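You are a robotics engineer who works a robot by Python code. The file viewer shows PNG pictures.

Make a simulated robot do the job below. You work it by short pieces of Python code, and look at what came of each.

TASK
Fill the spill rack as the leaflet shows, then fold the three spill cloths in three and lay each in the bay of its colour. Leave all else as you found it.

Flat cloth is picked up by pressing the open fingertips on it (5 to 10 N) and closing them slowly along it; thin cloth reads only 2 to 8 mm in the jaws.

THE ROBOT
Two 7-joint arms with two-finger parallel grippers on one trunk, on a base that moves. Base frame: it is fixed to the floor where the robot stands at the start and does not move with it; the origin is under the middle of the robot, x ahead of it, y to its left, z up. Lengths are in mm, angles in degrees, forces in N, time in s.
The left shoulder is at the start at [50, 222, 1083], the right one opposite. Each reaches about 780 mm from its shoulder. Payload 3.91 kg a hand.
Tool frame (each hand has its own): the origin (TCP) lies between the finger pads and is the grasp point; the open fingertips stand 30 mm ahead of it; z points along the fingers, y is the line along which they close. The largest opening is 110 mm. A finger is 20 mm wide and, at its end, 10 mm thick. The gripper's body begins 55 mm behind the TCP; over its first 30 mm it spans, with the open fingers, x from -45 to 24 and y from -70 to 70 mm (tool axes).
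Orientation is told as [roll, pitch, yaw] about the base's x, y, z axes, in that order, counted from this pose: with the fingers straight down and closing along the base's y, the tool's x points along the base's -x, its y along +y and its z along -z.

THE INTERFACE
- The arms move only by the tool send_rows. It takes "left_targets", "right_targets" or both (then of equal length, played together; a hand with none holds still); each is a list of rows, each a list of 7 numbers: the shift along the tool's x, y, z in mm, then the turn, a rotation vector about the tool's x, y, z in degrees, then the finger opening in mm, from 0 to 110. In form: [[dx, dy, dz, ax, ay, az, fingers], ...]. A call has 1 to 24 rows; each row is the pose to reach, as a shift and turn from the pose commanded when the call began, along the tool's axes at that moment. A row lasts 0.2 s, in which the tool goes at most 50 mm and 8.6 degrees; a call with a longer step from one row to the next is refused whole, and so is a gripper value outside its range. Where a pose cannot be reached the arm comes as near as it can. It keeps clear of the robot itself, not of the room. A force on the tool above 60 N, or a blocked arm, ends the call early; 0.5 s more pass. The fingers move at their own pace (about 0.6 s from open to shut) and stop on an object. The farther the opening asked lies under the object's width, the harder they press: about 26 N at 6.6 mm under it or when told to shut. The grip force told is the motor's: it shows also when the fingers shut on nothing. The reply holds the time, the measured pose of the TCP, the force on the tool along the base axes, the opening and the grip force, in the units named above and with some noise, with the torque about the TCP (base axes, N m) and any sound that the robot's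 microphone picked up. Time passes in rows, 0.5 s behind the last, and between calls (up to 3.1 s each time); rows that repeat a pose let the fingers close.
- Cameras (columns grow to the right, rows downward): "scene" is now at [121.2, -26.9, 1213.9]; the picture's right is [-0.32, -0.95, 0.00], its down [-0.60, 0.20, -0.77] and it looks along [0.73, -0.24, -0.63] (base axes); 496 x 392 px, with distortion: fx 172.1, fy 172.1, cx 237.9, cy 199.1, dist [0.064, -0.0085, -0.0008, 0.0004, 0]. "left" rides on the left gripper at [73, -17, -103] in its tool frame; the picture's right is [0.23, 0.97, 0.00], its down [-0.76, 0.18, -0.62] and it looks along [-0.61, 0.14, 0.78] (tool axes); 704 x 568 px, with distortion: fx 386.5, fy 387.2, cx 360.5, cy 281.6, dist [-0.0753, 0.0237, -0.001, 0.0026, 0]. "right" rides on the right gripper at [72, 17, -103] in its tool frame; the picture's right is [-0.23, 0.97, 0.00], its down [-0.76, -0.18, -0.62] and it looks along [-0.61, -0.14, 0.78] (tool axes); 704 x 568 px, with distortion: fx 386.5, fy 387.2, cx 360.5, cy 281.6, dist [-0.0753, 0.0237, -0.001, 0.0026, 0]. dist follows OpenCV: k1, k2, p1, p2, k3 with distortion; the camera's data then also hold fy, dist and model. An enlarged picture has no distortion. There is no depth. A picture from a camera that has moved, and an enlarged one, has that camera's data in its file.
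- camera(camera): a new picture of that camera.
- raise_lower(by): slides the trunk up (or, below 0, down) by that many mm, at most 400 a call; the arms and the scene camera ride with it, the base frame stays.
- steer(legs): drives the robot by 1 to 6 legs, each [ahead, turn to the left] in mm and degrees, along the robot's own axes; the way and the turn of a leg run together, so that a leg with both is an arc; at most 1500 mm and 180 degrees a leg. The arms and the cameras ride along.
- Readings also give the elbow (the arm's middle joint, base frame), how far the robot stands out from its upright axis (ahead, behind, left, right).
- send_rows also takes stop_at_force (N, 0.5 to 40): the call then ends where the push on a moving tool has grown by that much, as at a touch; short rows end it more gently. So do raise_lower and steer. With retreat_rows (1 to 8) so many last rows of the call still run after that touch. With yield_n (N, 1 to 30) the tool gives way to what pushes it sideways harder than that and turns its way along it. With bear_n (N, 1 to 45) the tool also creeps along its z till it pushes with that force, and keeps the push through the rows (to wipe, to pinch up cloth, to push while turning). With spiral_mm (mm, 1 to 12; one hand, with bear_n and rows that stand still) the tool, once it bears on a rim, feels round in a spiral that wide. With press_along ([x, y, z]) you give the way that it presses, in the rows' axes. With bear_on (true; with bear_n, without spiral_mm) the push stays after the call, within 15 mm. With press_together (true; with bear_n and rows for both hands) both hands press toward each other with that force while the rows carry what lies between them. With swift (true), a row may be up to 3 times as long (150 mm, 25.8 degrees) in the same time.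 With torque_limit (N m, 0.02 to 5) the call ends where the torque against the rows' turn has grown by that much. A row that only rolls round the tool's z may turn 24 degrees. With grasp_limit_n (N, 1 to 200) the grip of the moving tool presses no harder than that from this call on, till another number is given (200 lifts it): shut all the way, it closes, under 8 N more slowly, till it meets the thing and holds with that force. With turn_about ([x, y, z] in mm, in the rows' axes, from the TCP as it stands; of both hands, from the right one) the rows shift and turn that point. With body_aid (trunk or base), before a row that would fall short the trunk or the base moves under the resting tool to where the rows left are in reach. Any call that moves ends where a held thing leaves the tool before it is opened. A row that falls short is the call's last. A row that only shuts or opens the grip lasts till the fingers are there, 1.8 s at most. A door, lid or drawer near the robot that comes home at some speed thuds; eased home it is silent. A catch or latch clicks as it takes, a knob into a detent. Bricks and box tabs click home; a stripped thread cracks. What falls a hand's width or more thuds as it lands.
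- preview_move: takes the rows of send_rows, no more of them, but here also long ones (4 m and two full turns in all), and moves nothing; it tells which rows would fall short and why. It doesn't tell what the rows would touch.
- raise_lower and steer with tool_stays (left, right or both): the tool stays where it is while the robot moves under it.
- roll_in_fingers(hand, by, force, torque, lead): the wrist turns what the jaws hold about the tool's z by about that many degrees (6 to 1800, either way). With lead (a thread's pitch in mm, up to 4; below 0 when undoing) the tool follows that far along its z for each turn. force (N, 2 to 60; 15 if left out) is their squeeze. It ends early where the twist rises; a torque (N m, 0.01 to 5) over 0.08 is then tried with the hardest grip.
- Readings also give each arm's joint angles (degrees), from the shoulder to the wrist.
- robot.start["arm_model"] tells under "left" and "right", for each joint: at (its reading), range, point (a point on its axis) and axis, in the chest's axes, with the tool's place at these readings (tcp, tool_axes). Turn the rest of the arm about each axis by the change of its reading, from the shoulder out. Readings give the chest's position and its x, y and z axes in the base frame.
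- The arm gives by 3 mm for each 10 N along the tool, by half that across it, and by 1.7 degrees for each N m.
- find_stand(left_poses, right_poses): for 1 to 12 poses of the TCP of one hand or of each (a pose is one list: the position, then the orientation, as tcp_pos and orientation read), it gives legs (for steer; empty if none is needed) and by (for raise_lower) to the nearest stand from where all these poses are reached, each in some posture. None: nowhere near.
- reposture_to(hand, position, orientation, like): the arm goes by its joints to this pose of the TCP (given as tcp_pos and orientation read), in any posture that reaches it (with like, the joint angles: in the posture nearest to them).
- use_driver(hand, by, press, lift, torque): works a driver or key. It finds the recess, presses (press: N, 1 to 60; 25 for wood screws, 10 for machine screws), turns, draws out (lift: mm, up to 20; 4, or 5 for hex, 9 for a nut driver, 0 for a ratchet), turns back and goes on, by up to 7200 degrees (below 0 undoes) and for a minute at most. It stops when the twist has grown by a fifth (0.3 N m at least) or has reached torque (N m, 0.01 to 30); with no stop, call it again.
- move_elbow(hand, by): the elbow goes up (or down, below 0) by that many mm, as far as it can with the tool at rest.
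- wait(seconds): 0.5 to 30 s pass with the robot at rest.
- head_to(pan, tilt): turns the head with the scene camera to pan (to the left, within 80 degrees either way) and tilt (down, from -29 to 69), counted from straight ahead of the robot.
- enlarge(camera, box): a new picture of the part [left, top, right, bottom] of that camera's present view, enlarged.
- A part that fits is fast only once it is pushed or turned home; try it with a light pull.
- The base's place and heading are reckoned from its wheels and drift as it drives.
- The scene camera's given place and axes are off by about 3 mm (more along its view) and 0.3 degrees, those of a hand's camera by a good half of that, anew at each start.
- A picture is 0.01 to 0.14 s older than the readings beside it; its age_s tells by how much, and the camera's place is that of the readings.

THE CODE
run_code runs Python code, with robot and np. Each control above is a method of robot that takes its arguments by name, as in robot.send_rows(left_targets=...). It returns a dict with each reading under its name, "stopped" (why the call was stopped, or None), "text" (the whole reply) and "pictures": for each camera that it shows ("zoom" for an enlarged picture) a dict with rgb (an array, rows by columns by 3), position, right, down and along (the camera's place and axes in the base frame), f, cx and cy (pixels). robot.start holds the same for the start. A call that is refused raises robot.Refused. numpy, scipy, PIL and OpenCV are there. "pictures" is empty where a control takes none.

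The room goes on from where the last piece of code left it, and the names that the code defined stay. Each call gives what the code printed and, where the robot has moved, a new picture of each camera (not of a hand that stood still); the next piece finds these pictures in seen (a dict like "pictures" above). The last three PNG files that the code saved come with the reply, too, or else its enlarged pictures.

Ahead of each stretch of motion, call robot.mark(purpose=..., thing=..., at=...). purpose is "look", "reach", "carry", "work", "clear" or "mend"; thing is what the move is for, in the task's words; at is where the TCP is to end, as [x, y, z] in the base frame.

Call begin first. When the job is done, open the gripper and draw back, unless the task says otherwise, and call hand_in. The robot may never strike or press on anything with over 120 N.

Request:
begin()

```text
The code runs in /workdir/runs/start0.
t: 0.0
left_tcp_pos: [495.1, 186.5, 1034.4]
left_orientation: [-0.1, 0.0, 0.2]
left_wrist_force: [0.2, -0.2, 0.8]
left_moment: [-0.01, 0.03, 0.0]
left_grip_width: 109.8
left_grip_force: 0.1
left_joint angles: [101.3, 35.4, -80.2, 81.7, -82.9, 107.4, -131.7]
left_elbow: [298.4, 378.6, 1134.9]
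right_tcp_pos: [348.6, -203.2, 1087.6]
right_orientation: [-0.1, -0.1, 0.0]
right_wrist_force: [-0.2, 0.4, -0.3]
right_moment: [-0.01, 0.02, 0.04]
right_grip_width: 109.9
right_grip_force: 0.0
right_joint angles: [106.7, 50.3, -69.7, 112.8, -65.3, 115.2, -109.9]
right_elbow: [243.4, -439.5, 1146.6]
trunk travel left (down, up): [-325.0, 157.0]
robot x, y, heading: [-2.4, 0.8, 0.2]
stands out: [544.0, 293.0, 446.0, 507.0]
chest position: [-0.3, -0.5, 1083.9]
chest axes: [[1.0, 0.0, 0.0], [0.0, 1.0, 0.0], [0.0, 0.0, 1.0]]
head pan, tilt: [-18.4, 39.2]
at 0 s; pictures: scene, right, left
```

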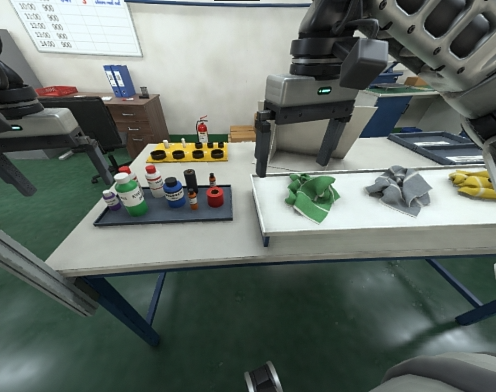

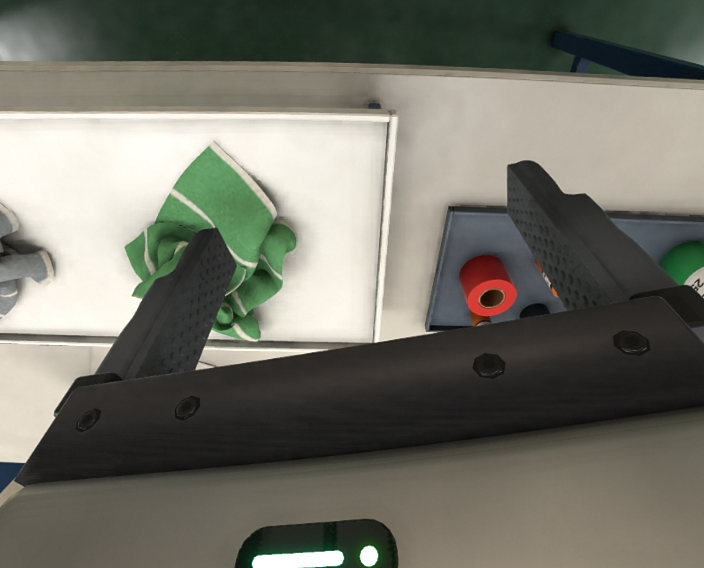

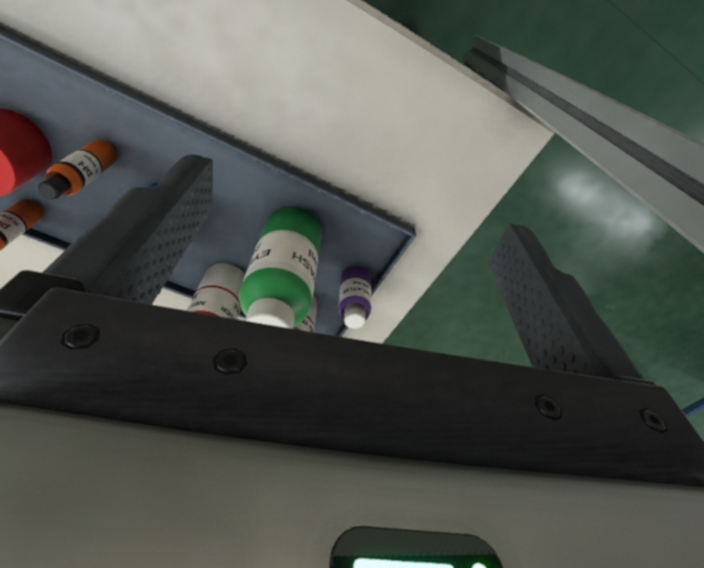

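```python
import numpy as np, cv2
from PIL import Image
print(robot.start.keys())
print(robot.start['text'])
for k,v in robot.start['pictures'].items():
    print(k,{kk:(vv if kk!='rgb' else vv.shape) for kk,vv in v.items()})
print(robot.start['arm_model'])
r=robot.enlarge(camera='scene',box=[80,120,250,240])
print(r['text'])
r=robot.enlarge(camera='scene',box=[240,80,496,260])
```

```text
dict_keys(['stopped', 'text', 't', 'left_tcp_pos', 'left_orientation', 'left_wrist_force', 'left_moment', 'left_grip_width', 'left_grip_force', 'left_joint angles', 'left_elbow', 'right_tcp_pos', 'right_orientation', 'right_wrist_force', 'right_moment', 'right_grip_width', 'right_grip_force', 'right_joint angles', 'right_elbow', 'trunk travel left (down, up)', 'robot x, y, heading', 'stands out', 'chest position', 'chest axes', 'head pan, tilt', 'pictures', 'arm_model'])
t: 0.0
left_tcp_pos: [495.1, 186.5, 1034.4]
left_orientation: [-0.1, 0.0, 0.2]
left_wrist_force: [0.2, -0.2, 0.8]
left_moment: [-0.01, 0.03, 0.0]
left_grip_width: 109.8
left_grip_force: 0.1
left_joint angles: [101.3, 35.4, -80.2, 81.7, -82.9, 107.4, -131.7]
left_elbow: [298.4, 378.6, 1134.9]
right_tcp_pos: [348.6, -203.2, 1087.6]
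right_orientation: [-0.1, -0.1, 0.0]
right_wrist_force: [-0.2, 0.4, -0.3]
right_moment: [-0.01, 0.02, 0.04]
right_grip_width: 109.9
right_grip_force: 0.0
right_joint angles: [106.7, 50.3, -69.7, 112.8, -65.3, 115.2, -109.9]
right_elbow: [243.4, -439.5, 1146.6]
trunk travel left (down, up): [-325.0, 157.0]
robot x, y, heading: [-2.4, 0.8, 0.2]
stands out: [544.0, 293.0, 446.0, 507.0]
chest position: [-0.3, -0.5, 1083.9]
chest axes: [[1.0, 0.0, 0.0], [0.0, 1.0, 0.0], [0.0, 0.0, 1.0]]
head pan, tilt: [-18.4, 39.2]
scene {'position': array([ 121.2,  -26.9, 1213.9]), 'right': array([-0.3153, -0.949 ,  0.    ]), 'down': array([-0.6003,  0.1995, -0.7745]), 'along': array([ 0.735 , -0.2442, -0.6326]), 'f': 172.1, 'cx': 237.9, 'cy': 199.1, 'fy': 172.1, 'dist': array([ 0.064 , -0.0085, -0.0008,  0.0004,  0.    ]), 'model': 'radial', 'age_s': 0.032, 'rgb': (392, 496, 3)}
right {'position': array([ 276.4, -187.5, 1191.6]), 'right': array([2.279e-01, 9.737e-01, 9.000e-04]), 'down': array([ 0.7623, -0.1789,  0.622 ]), 'along': array([ 0.6058, -0.1411, -0.783 ]), 'f': 386.5, 'cx': 360.5, 'cy': 281.6, 'fy': 387.2, 'dist': array([-0.0753,  0.0237, -0.001 ,  0.0026,  0.    ]), 'model': 'radial', 'age_s': 0.025, 'rgb': (568, 704, 3)}
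left {'position': array([ 423. ,  169.8, 1138.8]), 'right': array([-2.285e-01,  9.735e-01, -5.000e-04]), 'down': array([0.7607, 0.179 , 0.624 ]), 'along': array([ 0.6076,  0.1422, -0.7815]), 'f': 386.5, 'cx': 360.5, 'cy': 281.6, 'fy': 387.2, 'dist': array([-0.0753,  0.0237, -0.001 ,  0.0026,  0.    ]), 'model': 'radial', 'age_s': 0.043, 'rgb': (568, 704, 3)}
{'left': {'at': [101.31, 35.41, -80.21, 81.73, -82.9, 107.37, -131.71], 'range': [[-66.0, 170.0], [-23.0, 147.0], [-147.0, 147.0], [2.0, 144.0], [-164.0, 164.0], [-115.0, 115.0], [-172.0, 172.0]], 'point': [[50.0, 157.8, 0.0], [50.0, 222.2, 0.0], [121.4, 274.0, 14.3], [298.4, 378.6, 53.1], [371.3, 326.8, 83.0], [495.9, 187.5, 141.5], [495.9, 187.4, 86.5]], 'axis': [[0.0, -1.0, 0.0], [-0.1961, 0.0, 0.9806], [-0.7993, -0.5794, -0.1598], [0.2898, -0.1385, -0.947], [-0.636, 0.7115, -0.2987], [0.7455, 0.6665, 0.0], [-0.0001, 0.0001, 1.0]], 'slides': [False, False, False, False, False, False, False], 'tcp': [495.9, 187.4, -48.5], 'tool_axes': [[-1.0, -0.0014, -0.0001], [-0.0014, 1.0, -0.0001], [0.0001, -0.0001, -1.0]]}, 'right': {'at': [106.67, 50.27, -69.7, 112.84, -65.3, 115.16, -109.87], 'range': [[-66.0, 170.0], [-23.0, 147.0], [-147.0, 147.0], [2.0, 144.0], [-164.0, 164.0], [-115.0, 115.0], [-172.0, 172.0]], 'point': [[50.0, -157.8, 0.0], [50.0, -222.2, 0.0], [104.7, -290.9, 16.4], [244.0, -439.1, 65.3], [288.3, -370.2, 112.2], [348.5, -203.6, 195.6], [348.5, -203.5, 140.6]], 'axis': [[0.0, -1.0, 0.0], [0.2869, 0.0, -0.958], [0.6123, -0.7691, 0.1833], [-0.5247, -0.2218, 0.8219], [0.3074, 0.851, 0.4259], [-0.9405, 0.3399, -0.0002], [0.0004, 0.0006, -1.0]], 'slides': [False, False, False, False, False, False, False], 'tcp': [348.5, -203.5, 5.6], 'tool_axes': [[-1.0, -0.0001, -0.0004], [-0.0001, 1.0, 0.0006], [0.0004, 0.0006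, -1.0]]}}
3.04 times; it has an f, cx and cy of its own
at 0 s; pictures: 002_zoom.png, 003_zoom.png
```

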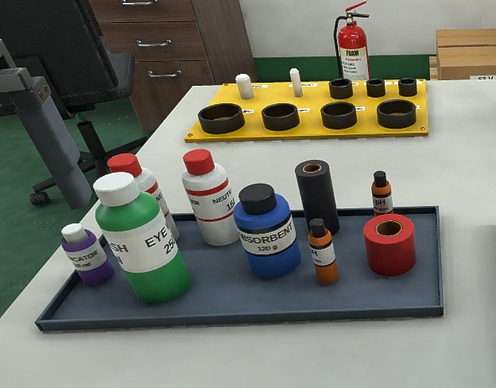

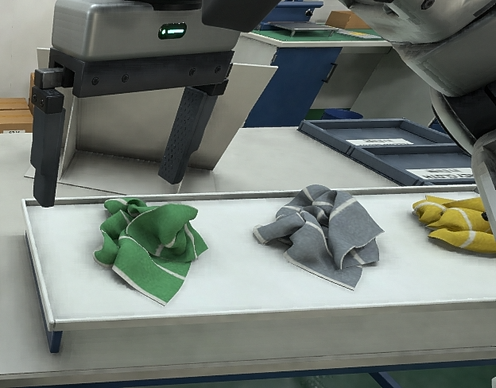

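```python
def save(p,name,scale=1):
    a=p['rgb']
    im=Image.fromarray(a.astype(np.uint8))
    if scale!=1: im=im.resize((int(im.width*scale),int(im.height*scale)),Image.LANCZOS)
    im.save(name)
r=robot.enlarge(camera='scene',box=[245,75,385,185]); save(r['pictures']['zoom'],'a.png',2)
r=robot.enlarge(camera='scene',box=[140,110,240,190]); save(r['pictures']['zoom'],'b.png',2)
r=robot.camera(camera='scene'); save(r['pictures']['scene'],'c.png',2.5)
```

```text
at 0 s; pictures: a.png, b.png, c.png
```

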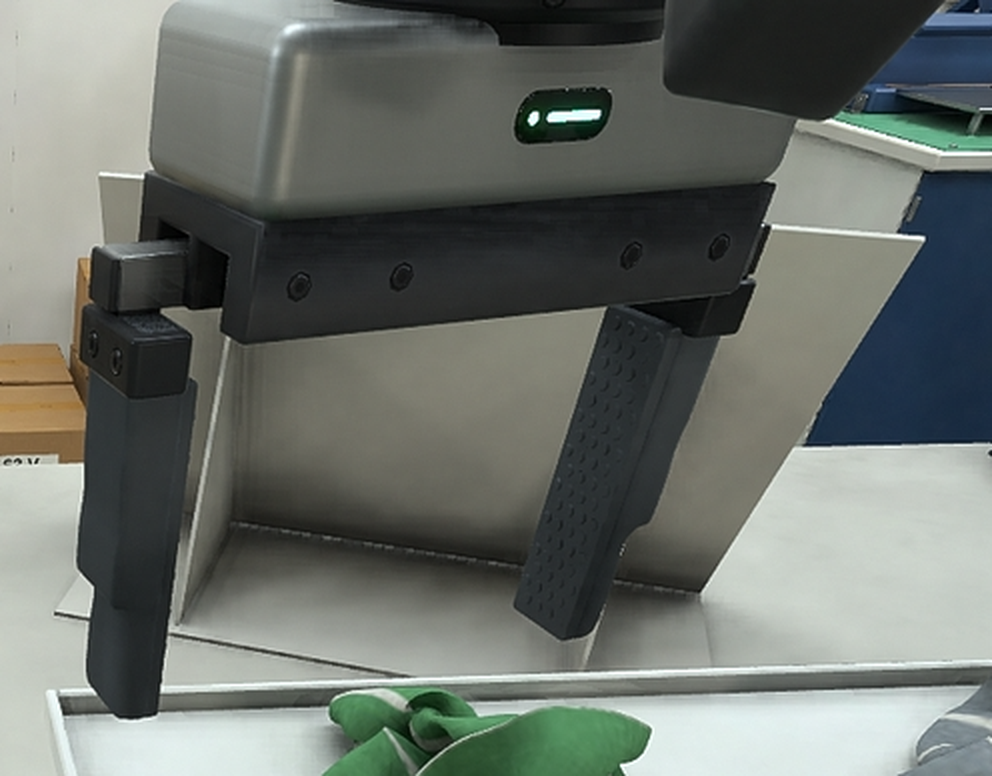

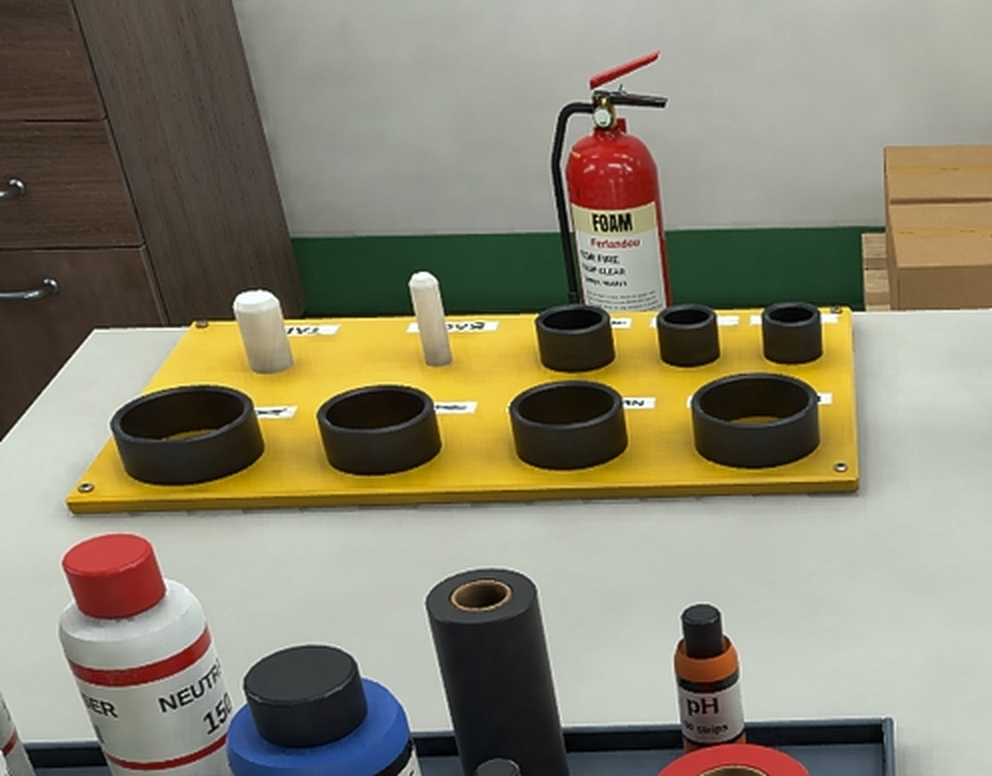

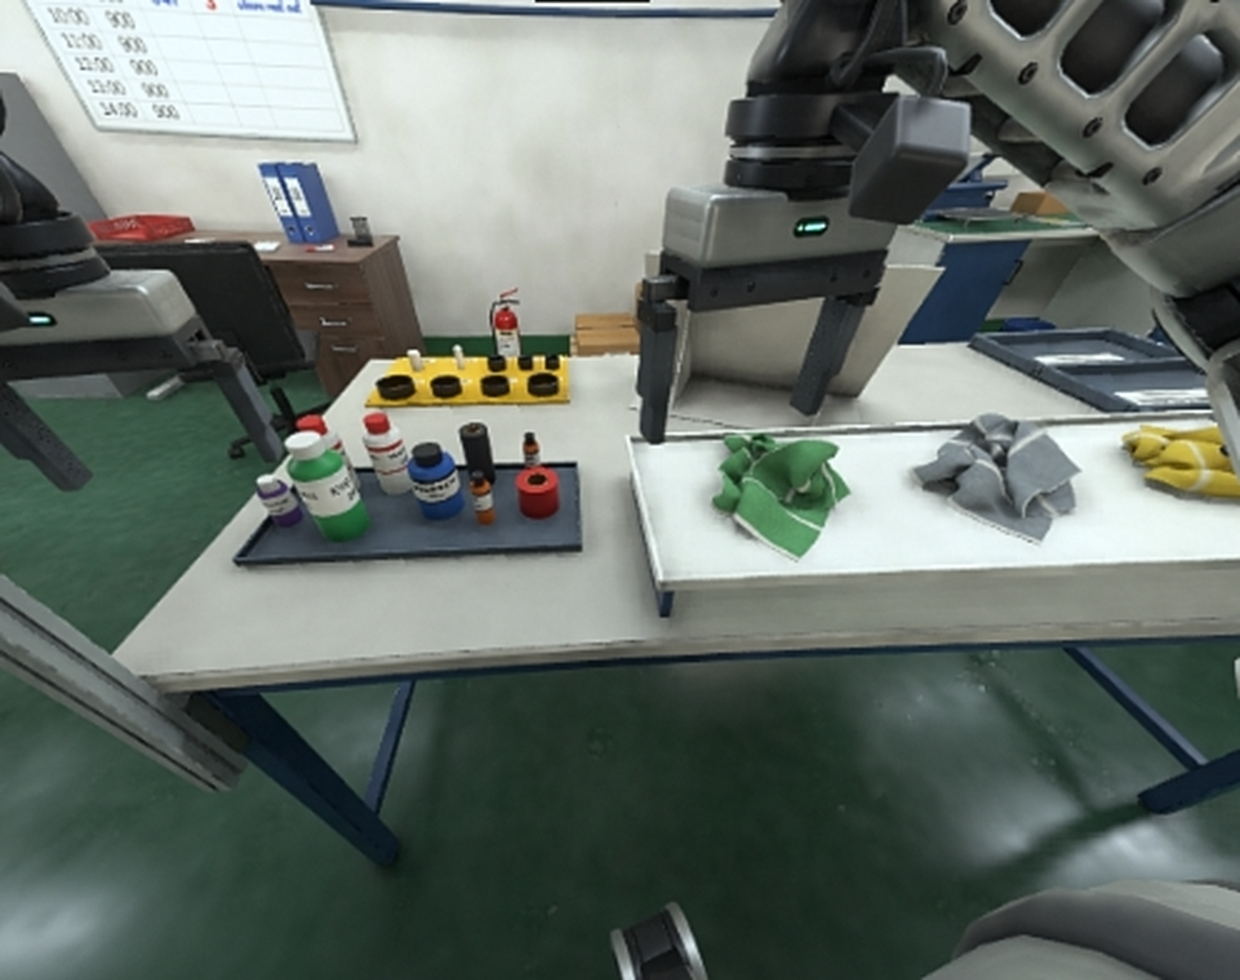

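```python
robot.mark(purpose='look',thing='the way round the table',at=[495,186,1034])
views={}
views['s0']=robot.camera(camera='scene')['pictures']['scene']
r=robot.head_to(pan=45,tilt=30); print(r['text'])
views['sL']=robot.camera(camera='scene')['pictures']['scene']; save(views['sL'],'a.png',2.5)
r=robot.head_to(pan=-65,tilt=30)
views['sR']=robot.camera(camera='scene')['pictures']['scene']; save(views['sR'],'b.png',2.5)
```

```text
t: 1.7
left_tcp_pos: [495.1, 186.5, 1034.4]
left_orientation: [-0.1, 0.0, 0.2]
left_wrist_force: [0.5, 0.2, 0.4]
left_moment: [0.03, 0.01, 0.0]
left_grip_width: 109.8
left_grip_force: 0.2
left_joint angles: [101.3, 35.4, -80.2, 81.7, -82.9, 107.4, -131.7]
left_elbow: [298.4, 378.6, 1134.9]
right_tcp_pos: [348.6, -203.2, 1087.6]
right_orientation: [-0.1, -0.1, 0.0]
right_wrist_force: [0.3, 0.4, 0.2]
right_moment: [0.01, 0.0, -0.01]
right_grip_width: 109.9
right_grip_force: 0.1
right_joint angles: [106.7, 50.3, -69.7, 112.8, -65.3, 115.2, -109.9]
right_elbow: [243.4, -439.5, 1146.6]
trunk travel left (down, up): [-325.0, 157.0]
robot x, y, heading: [-2.4, 0.8, 0.2]
stands out: [544.0, 293.0, 446.0, 507.0]
chest position: [-0.3, -0.5, 1083.9]
chest axes: [[1.0, 0.0, 0.0], [0.0, 1.0, 0.0], [0.0, 0.0, 1.0]]
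head pan, tilt: [44.9, 30.1]
at 4 s; pictures: scene, a.png, b.png
```

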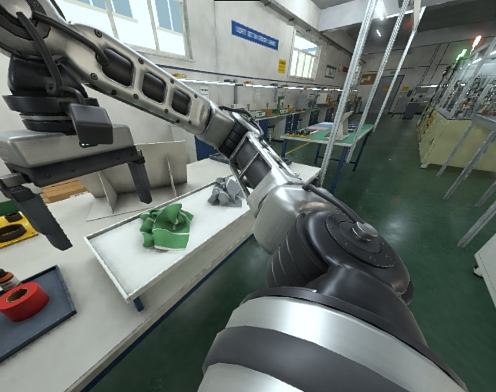

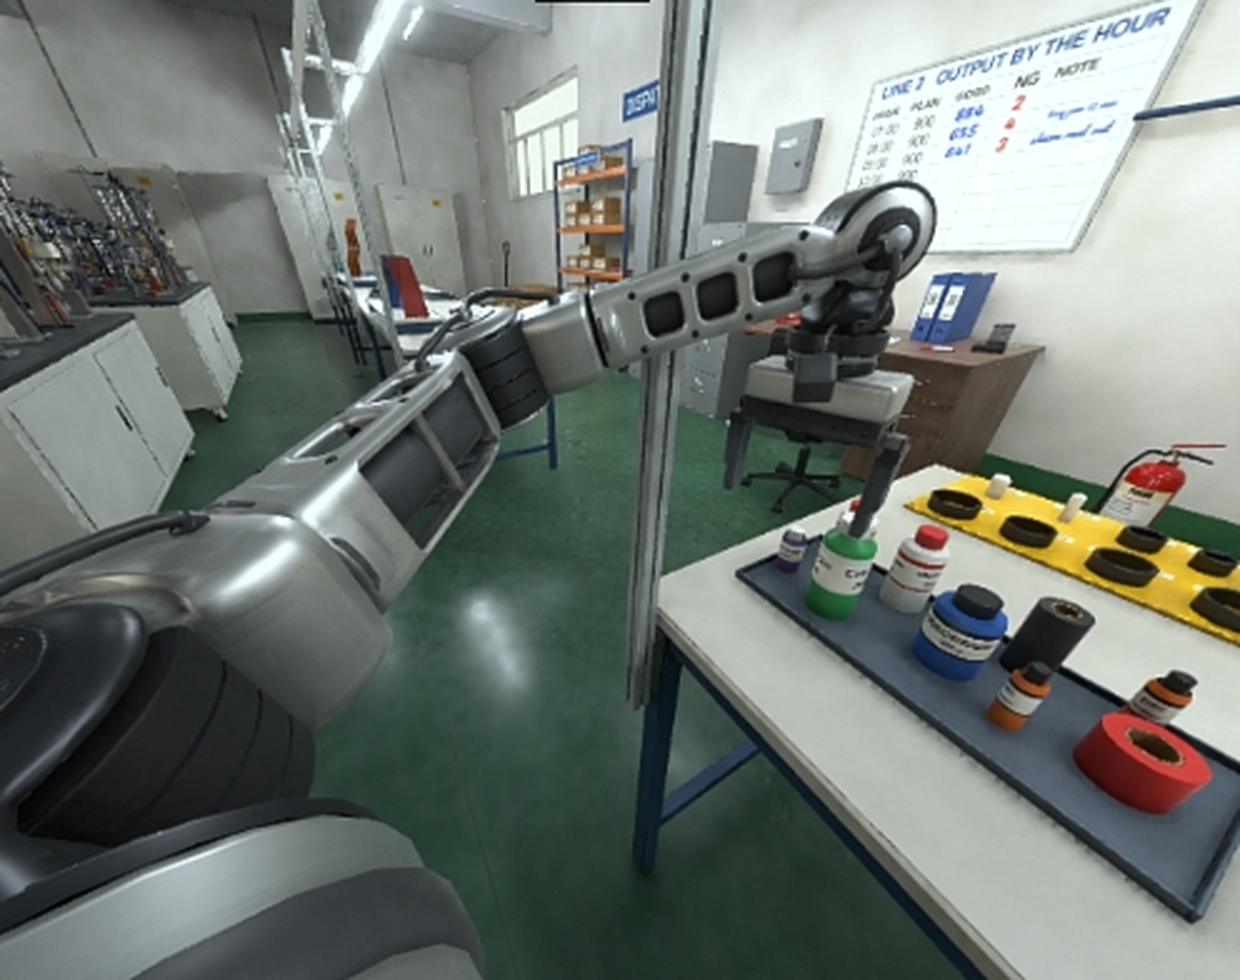

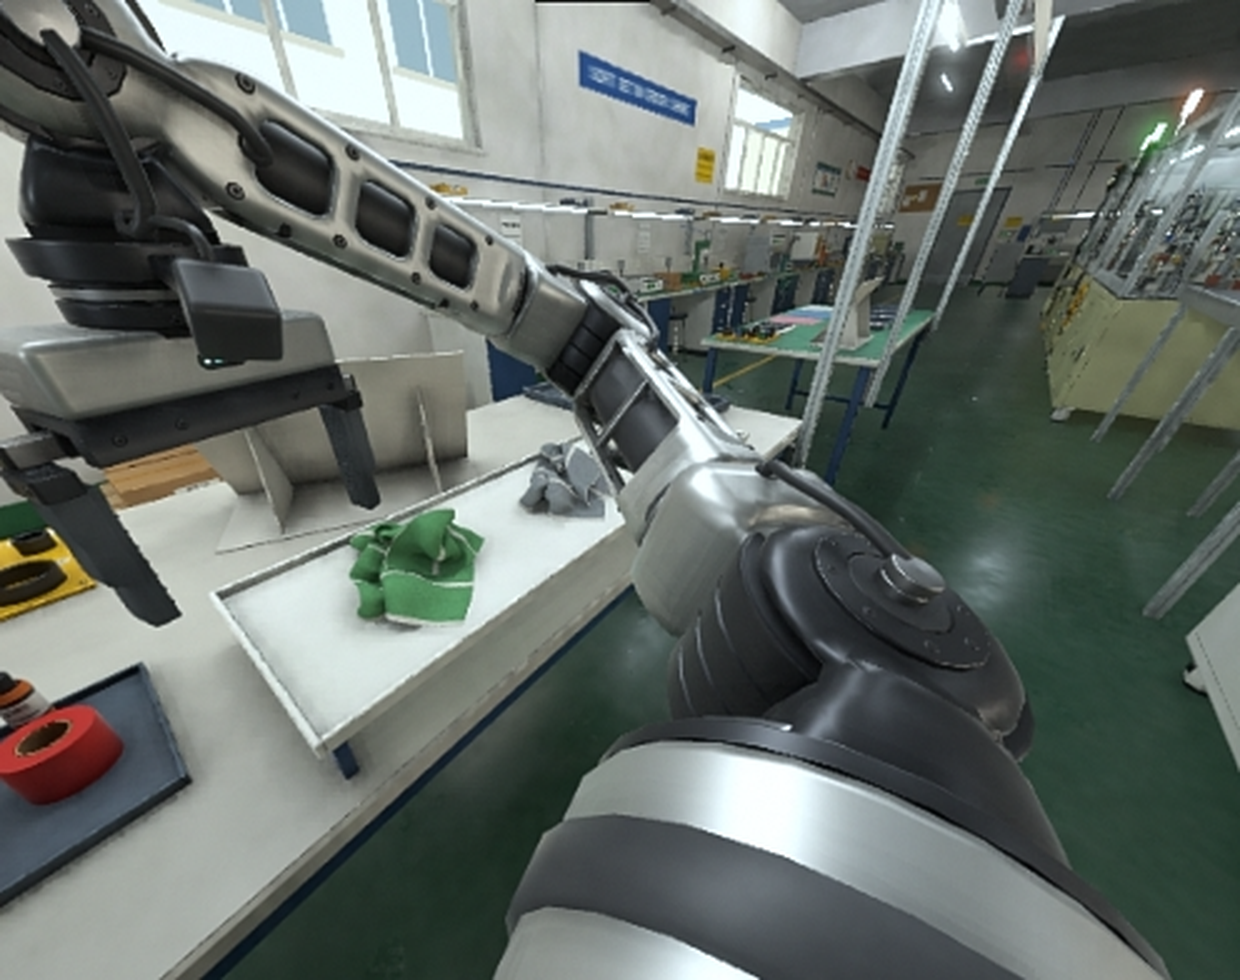

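```python
from scipy.spatial.transform import Rotation as Rot
def Kd(p):
    K=np.array([[p['f'],0,p['cx']],[0,p.get('fy',p['f']),p['cy']],[0,0,1.]])
    d=np.array(p.get('dist',np.zeros(5)),float) if p.get('dist') is not None else np.zeros(5)
    return K,d
def Rc(p): return np.array([p['right'],p['down'],p['along']],float).T
def ray(p,u,v):
    K,d=Kd(p)
    x=cv2.undistortPointsIter(np.array([[[u,v]]],float),K,d,None,None,(3,100,1e-9))[0,0]
    r=Rc(p)@np.array([x[0],x[1],1.]); return r/np.linalg.norm(r)
def onz(p,u,v,z):
    r=ray(p,u,v); o=np.array(p['position'],float); return o+r*(z-o[2])/r[2]
def proj(p,P):
    K,d=Kd(p); P=np.atleast_2d(np.array(P,float))
    c=(P-np.array(p['position']))@Rc(p)
    x=c[:,0]/c[:,2]; y=c[:,1]/c[:,2]; r2=x*x+y*y
    k=1+d[0]*r2+d[1]*r2**2+d[4]*r2**3
    xd=x*k+2*d[2]*x*y+d[3]*(r2+2*x*x); yd=y*k+d[2]*(r2+2*y*y)+2*d[3]*x*y
    out=np.stack([K[0,0]*xd+K[0,2],K[1,1]*yd+K[1,2]],1)
    out[(c[:,2]<=0)|(r2>4.5)]=-1e4
    return out
def tri(obs):
    A=np.zeros((3,3));b=np.zeros(3);L=[]
    for p,u,v in obs:
        r=ray(p,u,v);o=np.array(p['position'],float);M=np.eye(3)-np.outer(r,r);A+=M;b+=M@o;L.append((M,o))
    X=np.linalg.solve(A,b)
    return X,[round(float(np.linalg.norm(M@(X-o))),1) for M,o in L]
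def ortho(p,z,x0,x1,y0,y1,s=1.0,grid=None):
    # picture up = +x, picture right = -y
    xs=np.arange(x1,x0,-1/s); ys=np.arange(y1,y0,-1/s)
    X,Y=np.meshgrid(xs,ys,indexing='ij')
    uv=proj(p,np.stack([X.ravel(),Y.ravel(),np.full(X.size,z)],1)).reshape(X.shape+(2,)).astype(np.float32)
    im=cv2.remap(np.ascontiguousarray(p['rgb']).astype(np.uint8),uv[...,0],uv[...,1],cv2.INTER_CUBIC)
    if grid:
        for x in np.arange(np.ceil(x0/grid)*grid,x1,grid):
            r=int((x1-x)*s); cv2.line(im,(0,r),(im.shape[1],r),(255,255,0),1); cv2.putText(im,str(int(x)),(2,r-2),0,0.4,(255,0,0),1)
        for y in np.arange(np.ceil(y0/grid)*grid,y1,grid):
            c=int((y1-y)*s); cv2.line(im,(c,0),(c,im.shape[0]),(255,255,0),1); cv2.putText(im,str(int(y)),(c+2,12),0,0.4,(255,0,0),1)
    return im
P0=robot.start['pictures']; s0=views['s0']
print('tray corner near-left',tri([(s0,235/2.5,562/2.5),(P0['left'],416,231)]))
print('table corner',tri([(s0,112/2.5,657/2.5),(P0['left'],554,135)]))
print('tray corner near-right',tri([(s0,581/2.5,546/2.5),(P0['right'],449,207)]))
print('shelf corner near',tri([(s0,661/2.5,585/2.5),(P0['right'],396,112)]))
Image.fromarray(ortho(views['sL'],0,-1500,3000,-500,3500,0.25,500)).save('a.png')
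Image.fromarray(ortho(s0,0,-500,3000,-2500,2500,0.25,500)).save('b.png')
Image.fromarray(ortho(views['sR'],0,-1500,3000,-4000,500,0.25,500)).save('c.png')
```

```text
tray corner near-left (array([599.50412714, 265.0549183 , 818.94510603]), [0.7, 0.7])
table corner (array([484.41484465, 332.54877914, 831.70751195]), [8.2, 8.2])
tray corner near-right (array([ 493.89205839, -135.55457809,  813.58329679]), [4.2, 4.2])
shelf corner near (array([ 363.96159485, -178.21240891,  873.68979382]), [1.1, 1.1])
at 4 s; pictures: a.png, b.png, c.png
```

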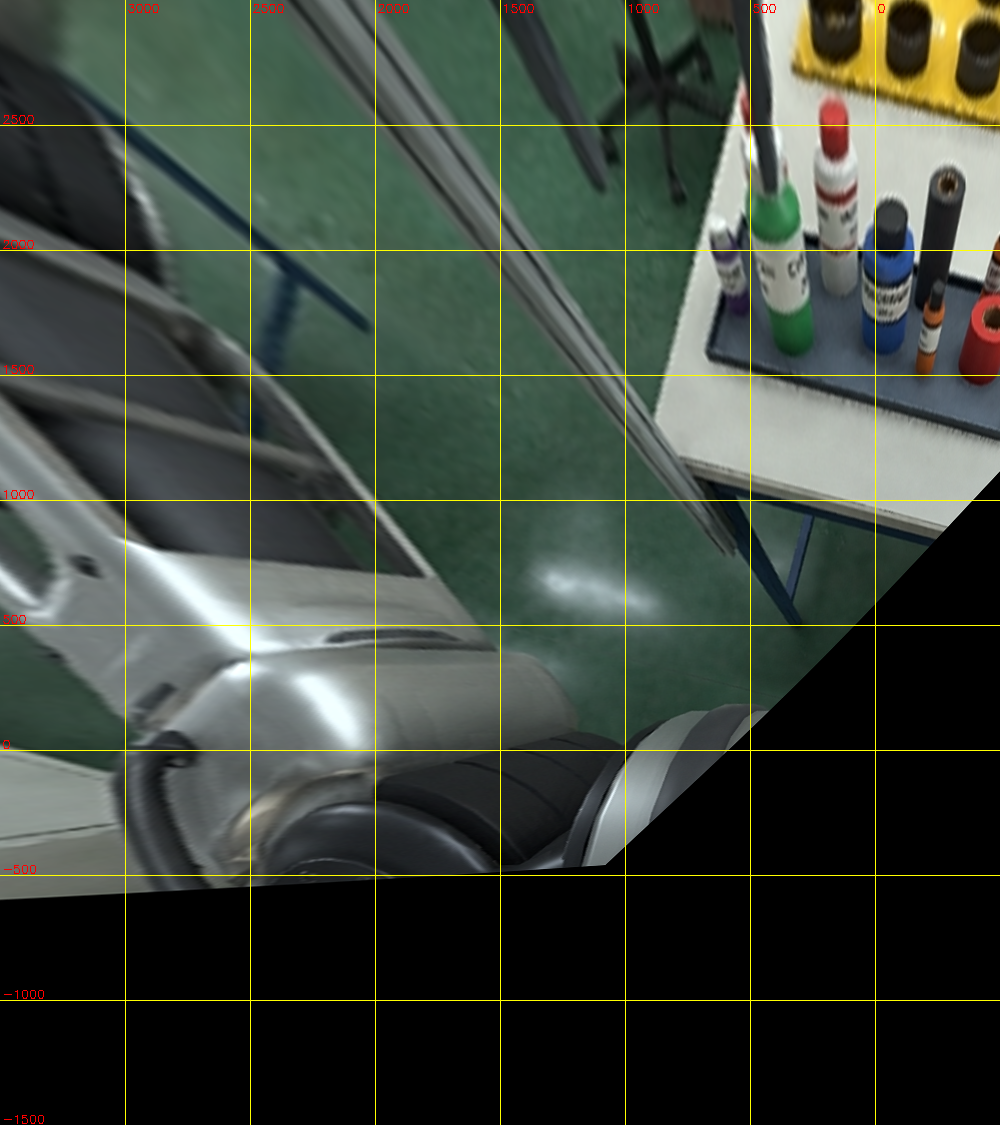

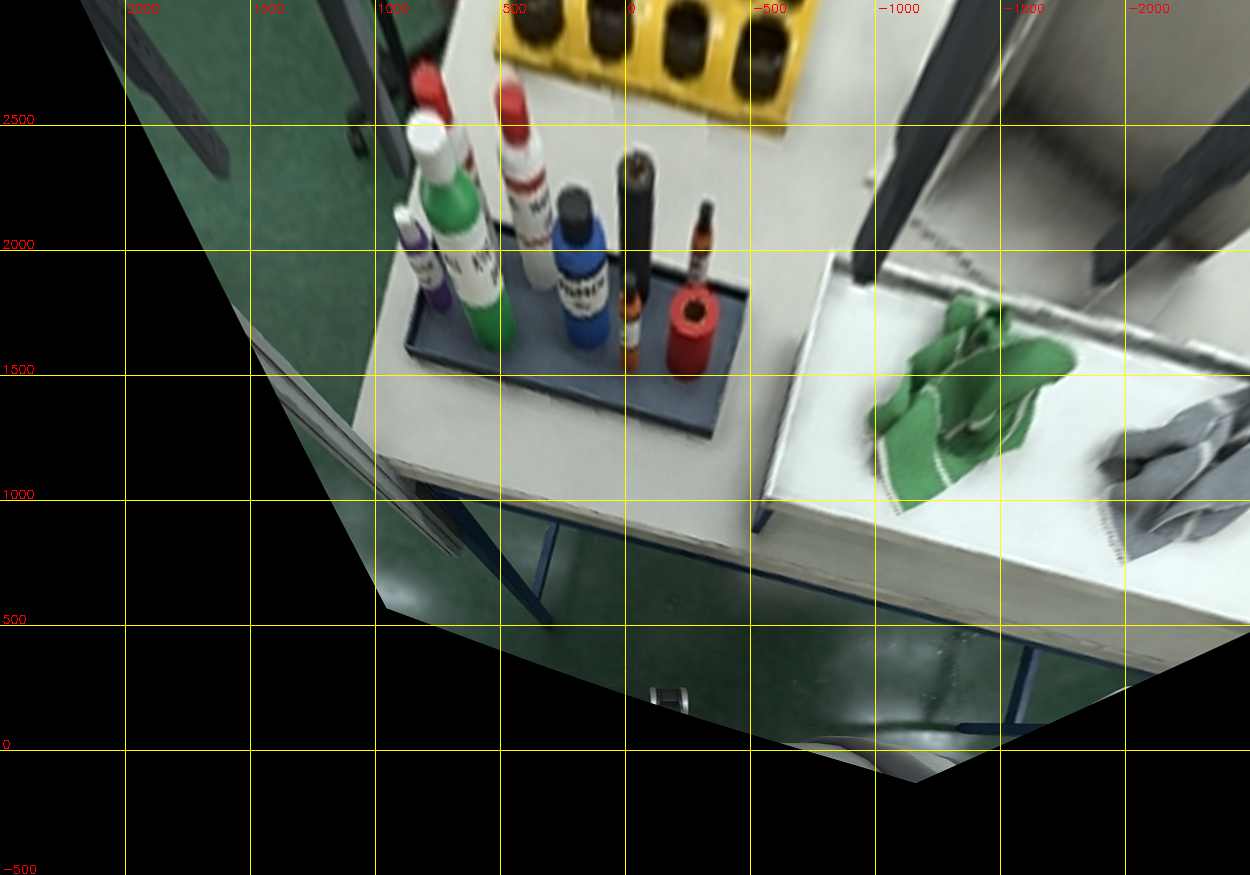

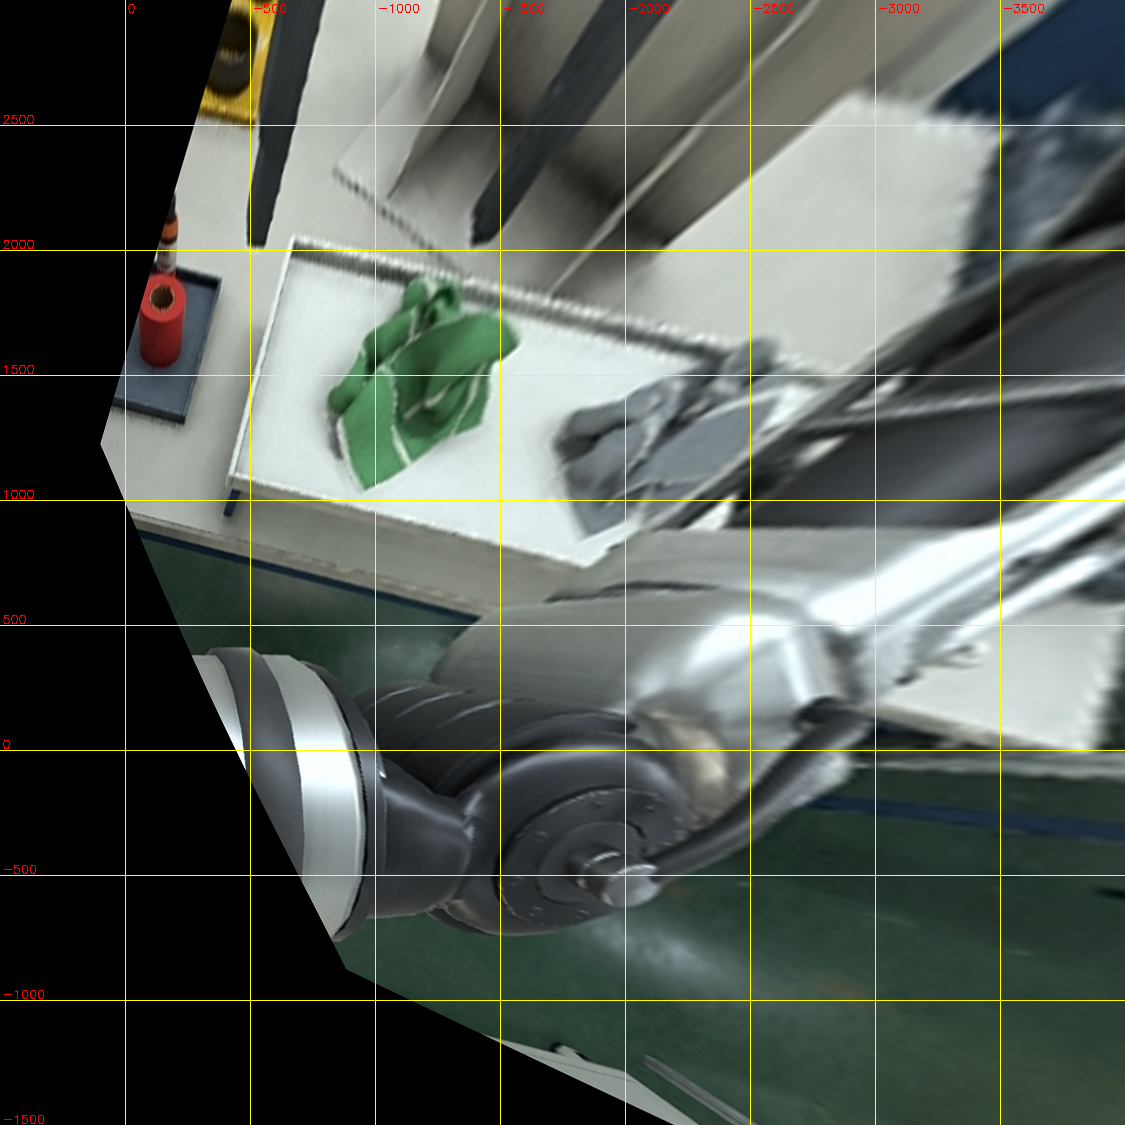

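```python
Image.fromarray(ortho(s0,808,0,1500,-1600,600,0.55,200)).save('a.png')
sL=views['sL']; sR=views['sR']
for n,(u,v) in dict(nearleft=(660,578),farleft=(940,466),).items(): print(n,onz(sL,u/2.5,v/2.5,808))
for n,(u,v) in dict(farleft=(372,359),far2=(640,355),far3=(965,343),nl=(112,657),nl2=(150,680),n3=(1240,622)).items(): print(n,onz(s0,u/2.5,v/2.5,808))
for n,(u,v) in dict(rightnear=(803,420),far=(522,395),far2=(470,408)).items(): print(n,onz(sR,u/2.5,v/2.5,808))
print('floor')
for n,(u,v) in dict(leg=(646,872),nextleg=(553,468),chair=(778,512),chair2=(745,480),desk=(845,478),cab=(730,418),cabL1=(192,450),cabL2=(100,535),cabL3=(222,418)).items(): print(n,onz(sL,u/2.5,v/2.5,0))
for n,(u,v) in dict(cab=(1190,690),leg=(1148,615),leg2=(1110,498),mach=(1055,418)).items(): print(n,onz(sR,u/2.5,v/2.5,0))
# skirting top of the far wall
for (u,v) in [(425,337),(570,335)]: print('skirt',onz(s0,u/2.5,v/2.5,150), onz(s0,u/2.5,v/2.5,200))
Image.fromarray(ortho(sL,808,-400,1800,-400,2500,0.4,200)).save('b.png')
```

```text
nearleft [519.03551315 342.18935733 808.        ]
farleft [1236.13112627  147.90420553  808.        ]
farleft [1254.17497436  154.79237285  808.        ]
far2 [1087.80884657 -466.13388812  808.        ]
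far3 [  875.43098152 -1235.63450449   808.        ]
nl [507.13152269 344.54399015 808.        ]
nl2 [466.53766719 301.19368345 808.        ]
n3 [ 190.55000976 -749.53341559  808.        ]
rightnear [   44.33329759 -1371.50728631   808.        ]
far [  886.37823498 -1249.15851392   808.        ]
far2 [  952.83917317 -1069.20464008   808.        ]
floor
leg [501.79296525 298.74194849   0.        ]
nextleg [1688.62599821 2024.82698696    0.        ]
chair [2189.06720271  763.02540857    0.        ]
chair2 [2404.83679584 1067.09827747    0.        ]
desk [2844.48742793  657.56223369    0.        ]
cab [3330.3806662  1699.83509464    0.        ]
cabL1 [ 158.88371427 3910.17019944    0.        ]
cabL2 [-283.51395685 2959.0833484     0.        ]
cabL3 [ 416.83319636 4531.23413987    0.        ]
cab [-1172.92161998 -1706.58204396     0.        ]
leg [-1232.77181347 -2080.82311612     0.        ]
leg2 [-1512.12674729 -3156.64467125     0.        ]
mach [-1719.07881289 -4607.17008861     0.        ]
skirt [3410.78882352  127.52162169  150.        ] [3256.18835245  120.26428445  200.        ]
skirt [3158.6792815  -849.45115111  150.        ] [3015.92717691 -810.79379839  200.        ]
at 4 s; pictures: a.png, b.png
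```

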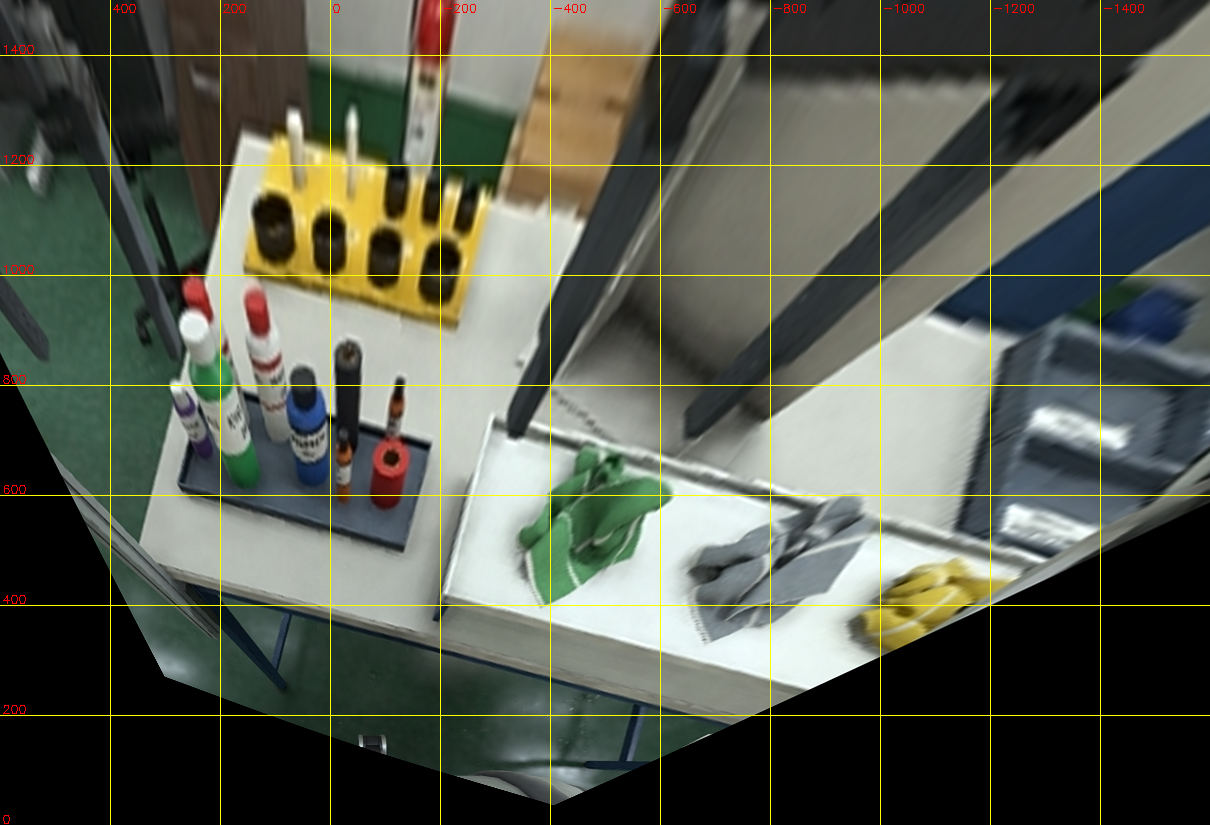

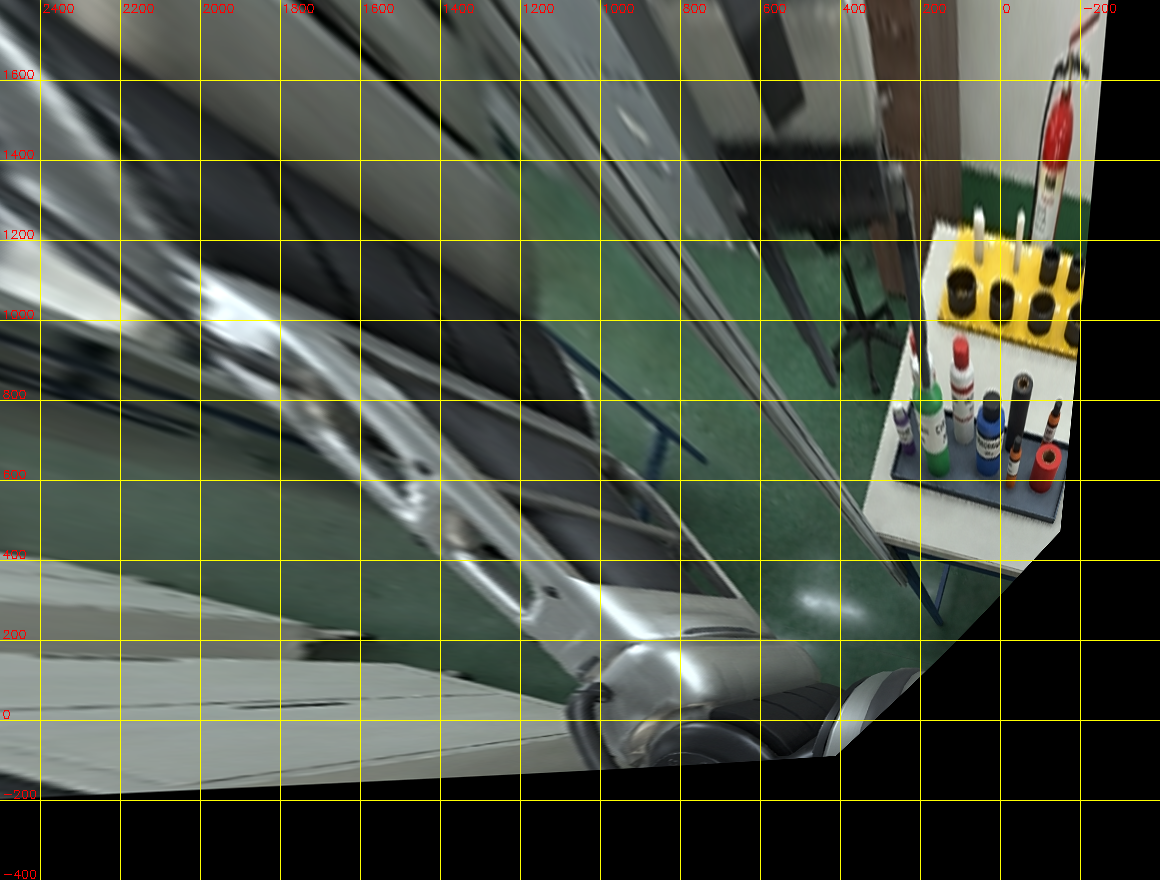

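```python
r=robot.head_to(pan=80,tilt=25)
views['sLL']=robot.camera(camera='scene')['pictures']['scene']; save(views['sLL'],'a.png',2.5)
Image.fromarray(ortho(views['sLL'],0,-2500,2500,-500,3500,0.22,500)).save('b.png')
print(tri([(s0,60/2.5,650/2.5),(P0['left'],620,150)]))
# post position from bearings
for p,u,v in [(sL,675/2.5,200/2.5),(sL,645/2.5,600/2.5),(s0,100/2.5,680/2.5),(P0['left'],620,135)]:
    d=ray(p,u,v); print(p['position'],np.degrees(np.arctan2(d[1],d[0])))
```

```text
(array([474.90582268, 352.16496394, 869.95672999]), [16.6, 16.6])
[ 104.    63.9 1228.1] 36.35269583494701
[ 104.    63.9 1228.1] 36.063016583581756
[ 121.2  -26.9 1213.9] 45.72181348326932
[ 423.   169.8 1138.8] 78.52701360398733
at 7 s; pictures: scene, a.png, b.png
```

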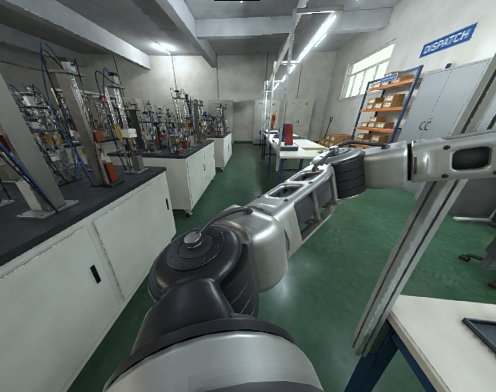

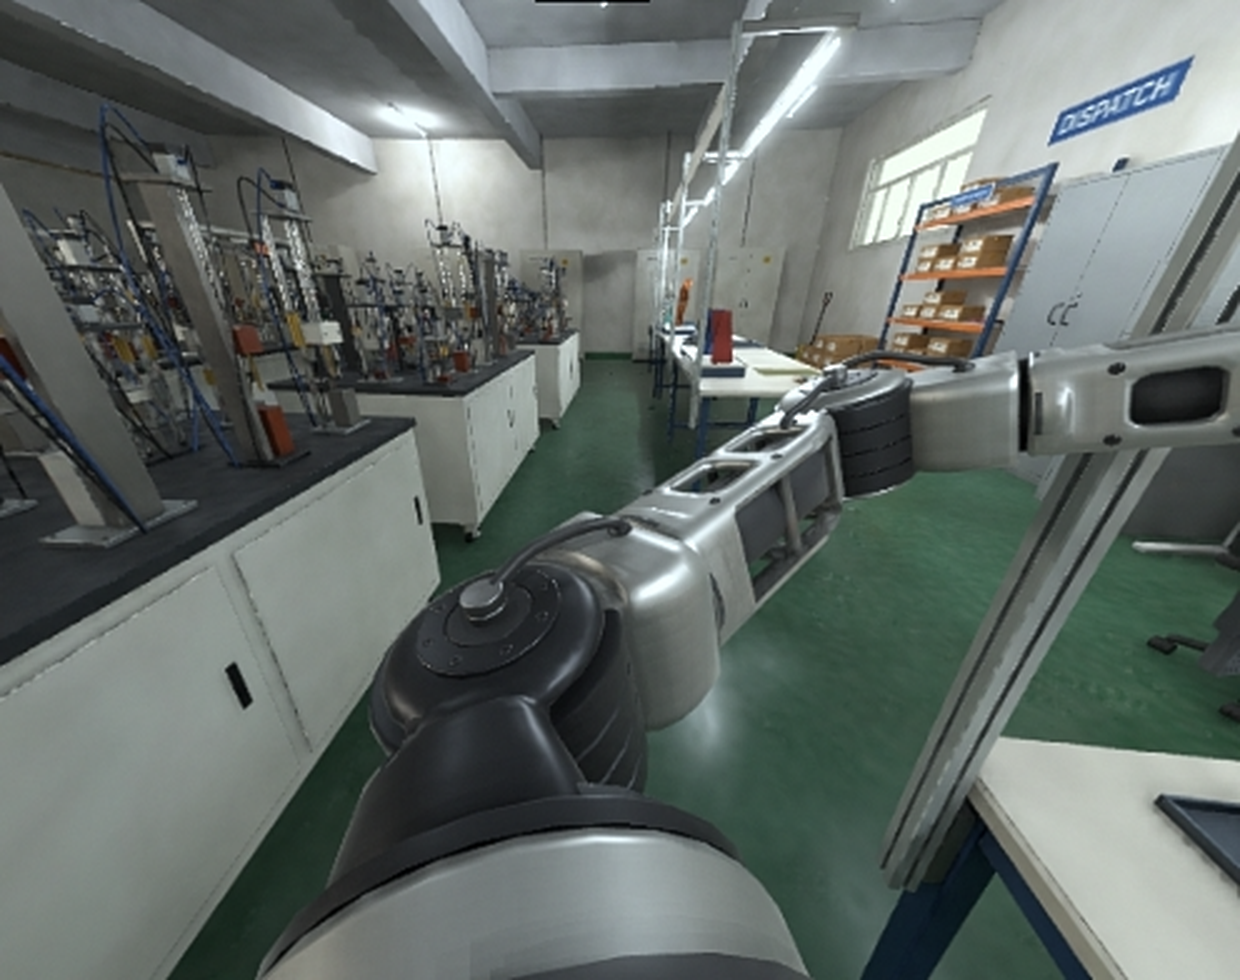

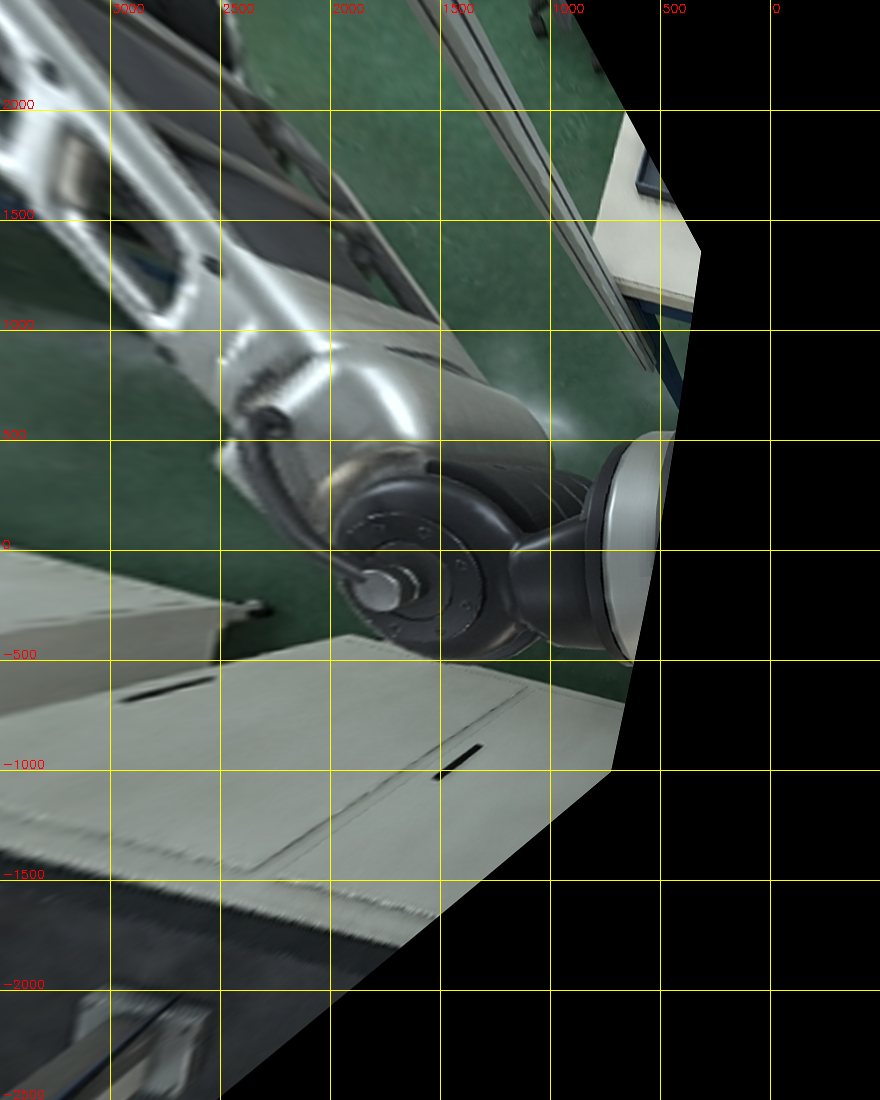

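```python
def brief(r):
    keys=['t','stopped','left_tcp_pos','left_orientation','left_wrist_force','left_grip_width','right_tcp_pos','right_orientation','right_wrist_force','right_grip_width','robot x, y, heading']
    print({k:(np.round(r[k],1).tolist() if k!='stopped' else r[k]) for k in keys if k in r})
    extra=[l for l in r['text'].split('\n') if not any(l.startswith(k) for k in ['t:','left_','right_','trunk travel','robot x','stands out','chest','head pan'])]
    if extra: print('  ',extra)
robot.mark(purpose='look',thing='leaflet',at=[1560,-620,1034])
r=robot.head_to(pan=-25,tilt=32)
r=robot.steer(legs=[[-220,0],[-110,75],[650,0],[880,-90]]); brief(r)
last=r
views['g1']=robot.camera(camera='scene')['pictures']['scene']; save(views['g1'],'a.png',2.5)
```

```text
{'t': 21.7, 'stopped': None, 'left_tcp_pos': [1111.1, 965.4, 1035.6], 'left_orientation': [0.0, 0.0, -16.7], 'left_wrist_force': [1.1, -0.1, 0.1], 'left_grip_width': 109.8, 'right_tcp_pos': [857.3, 632.9, 1088.0], 'right_orientation': [0.0, 0.0, -16.8], 'right_wrist_force': [0.0, 0.4, -0.1], 'right_grip_width': 109.9, 'robot x, y, heading': [581.9, 928.5, -16.7]}
   ['cut short: leg 4']
at 22 s; pictures: scene, right, left, a.png
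```

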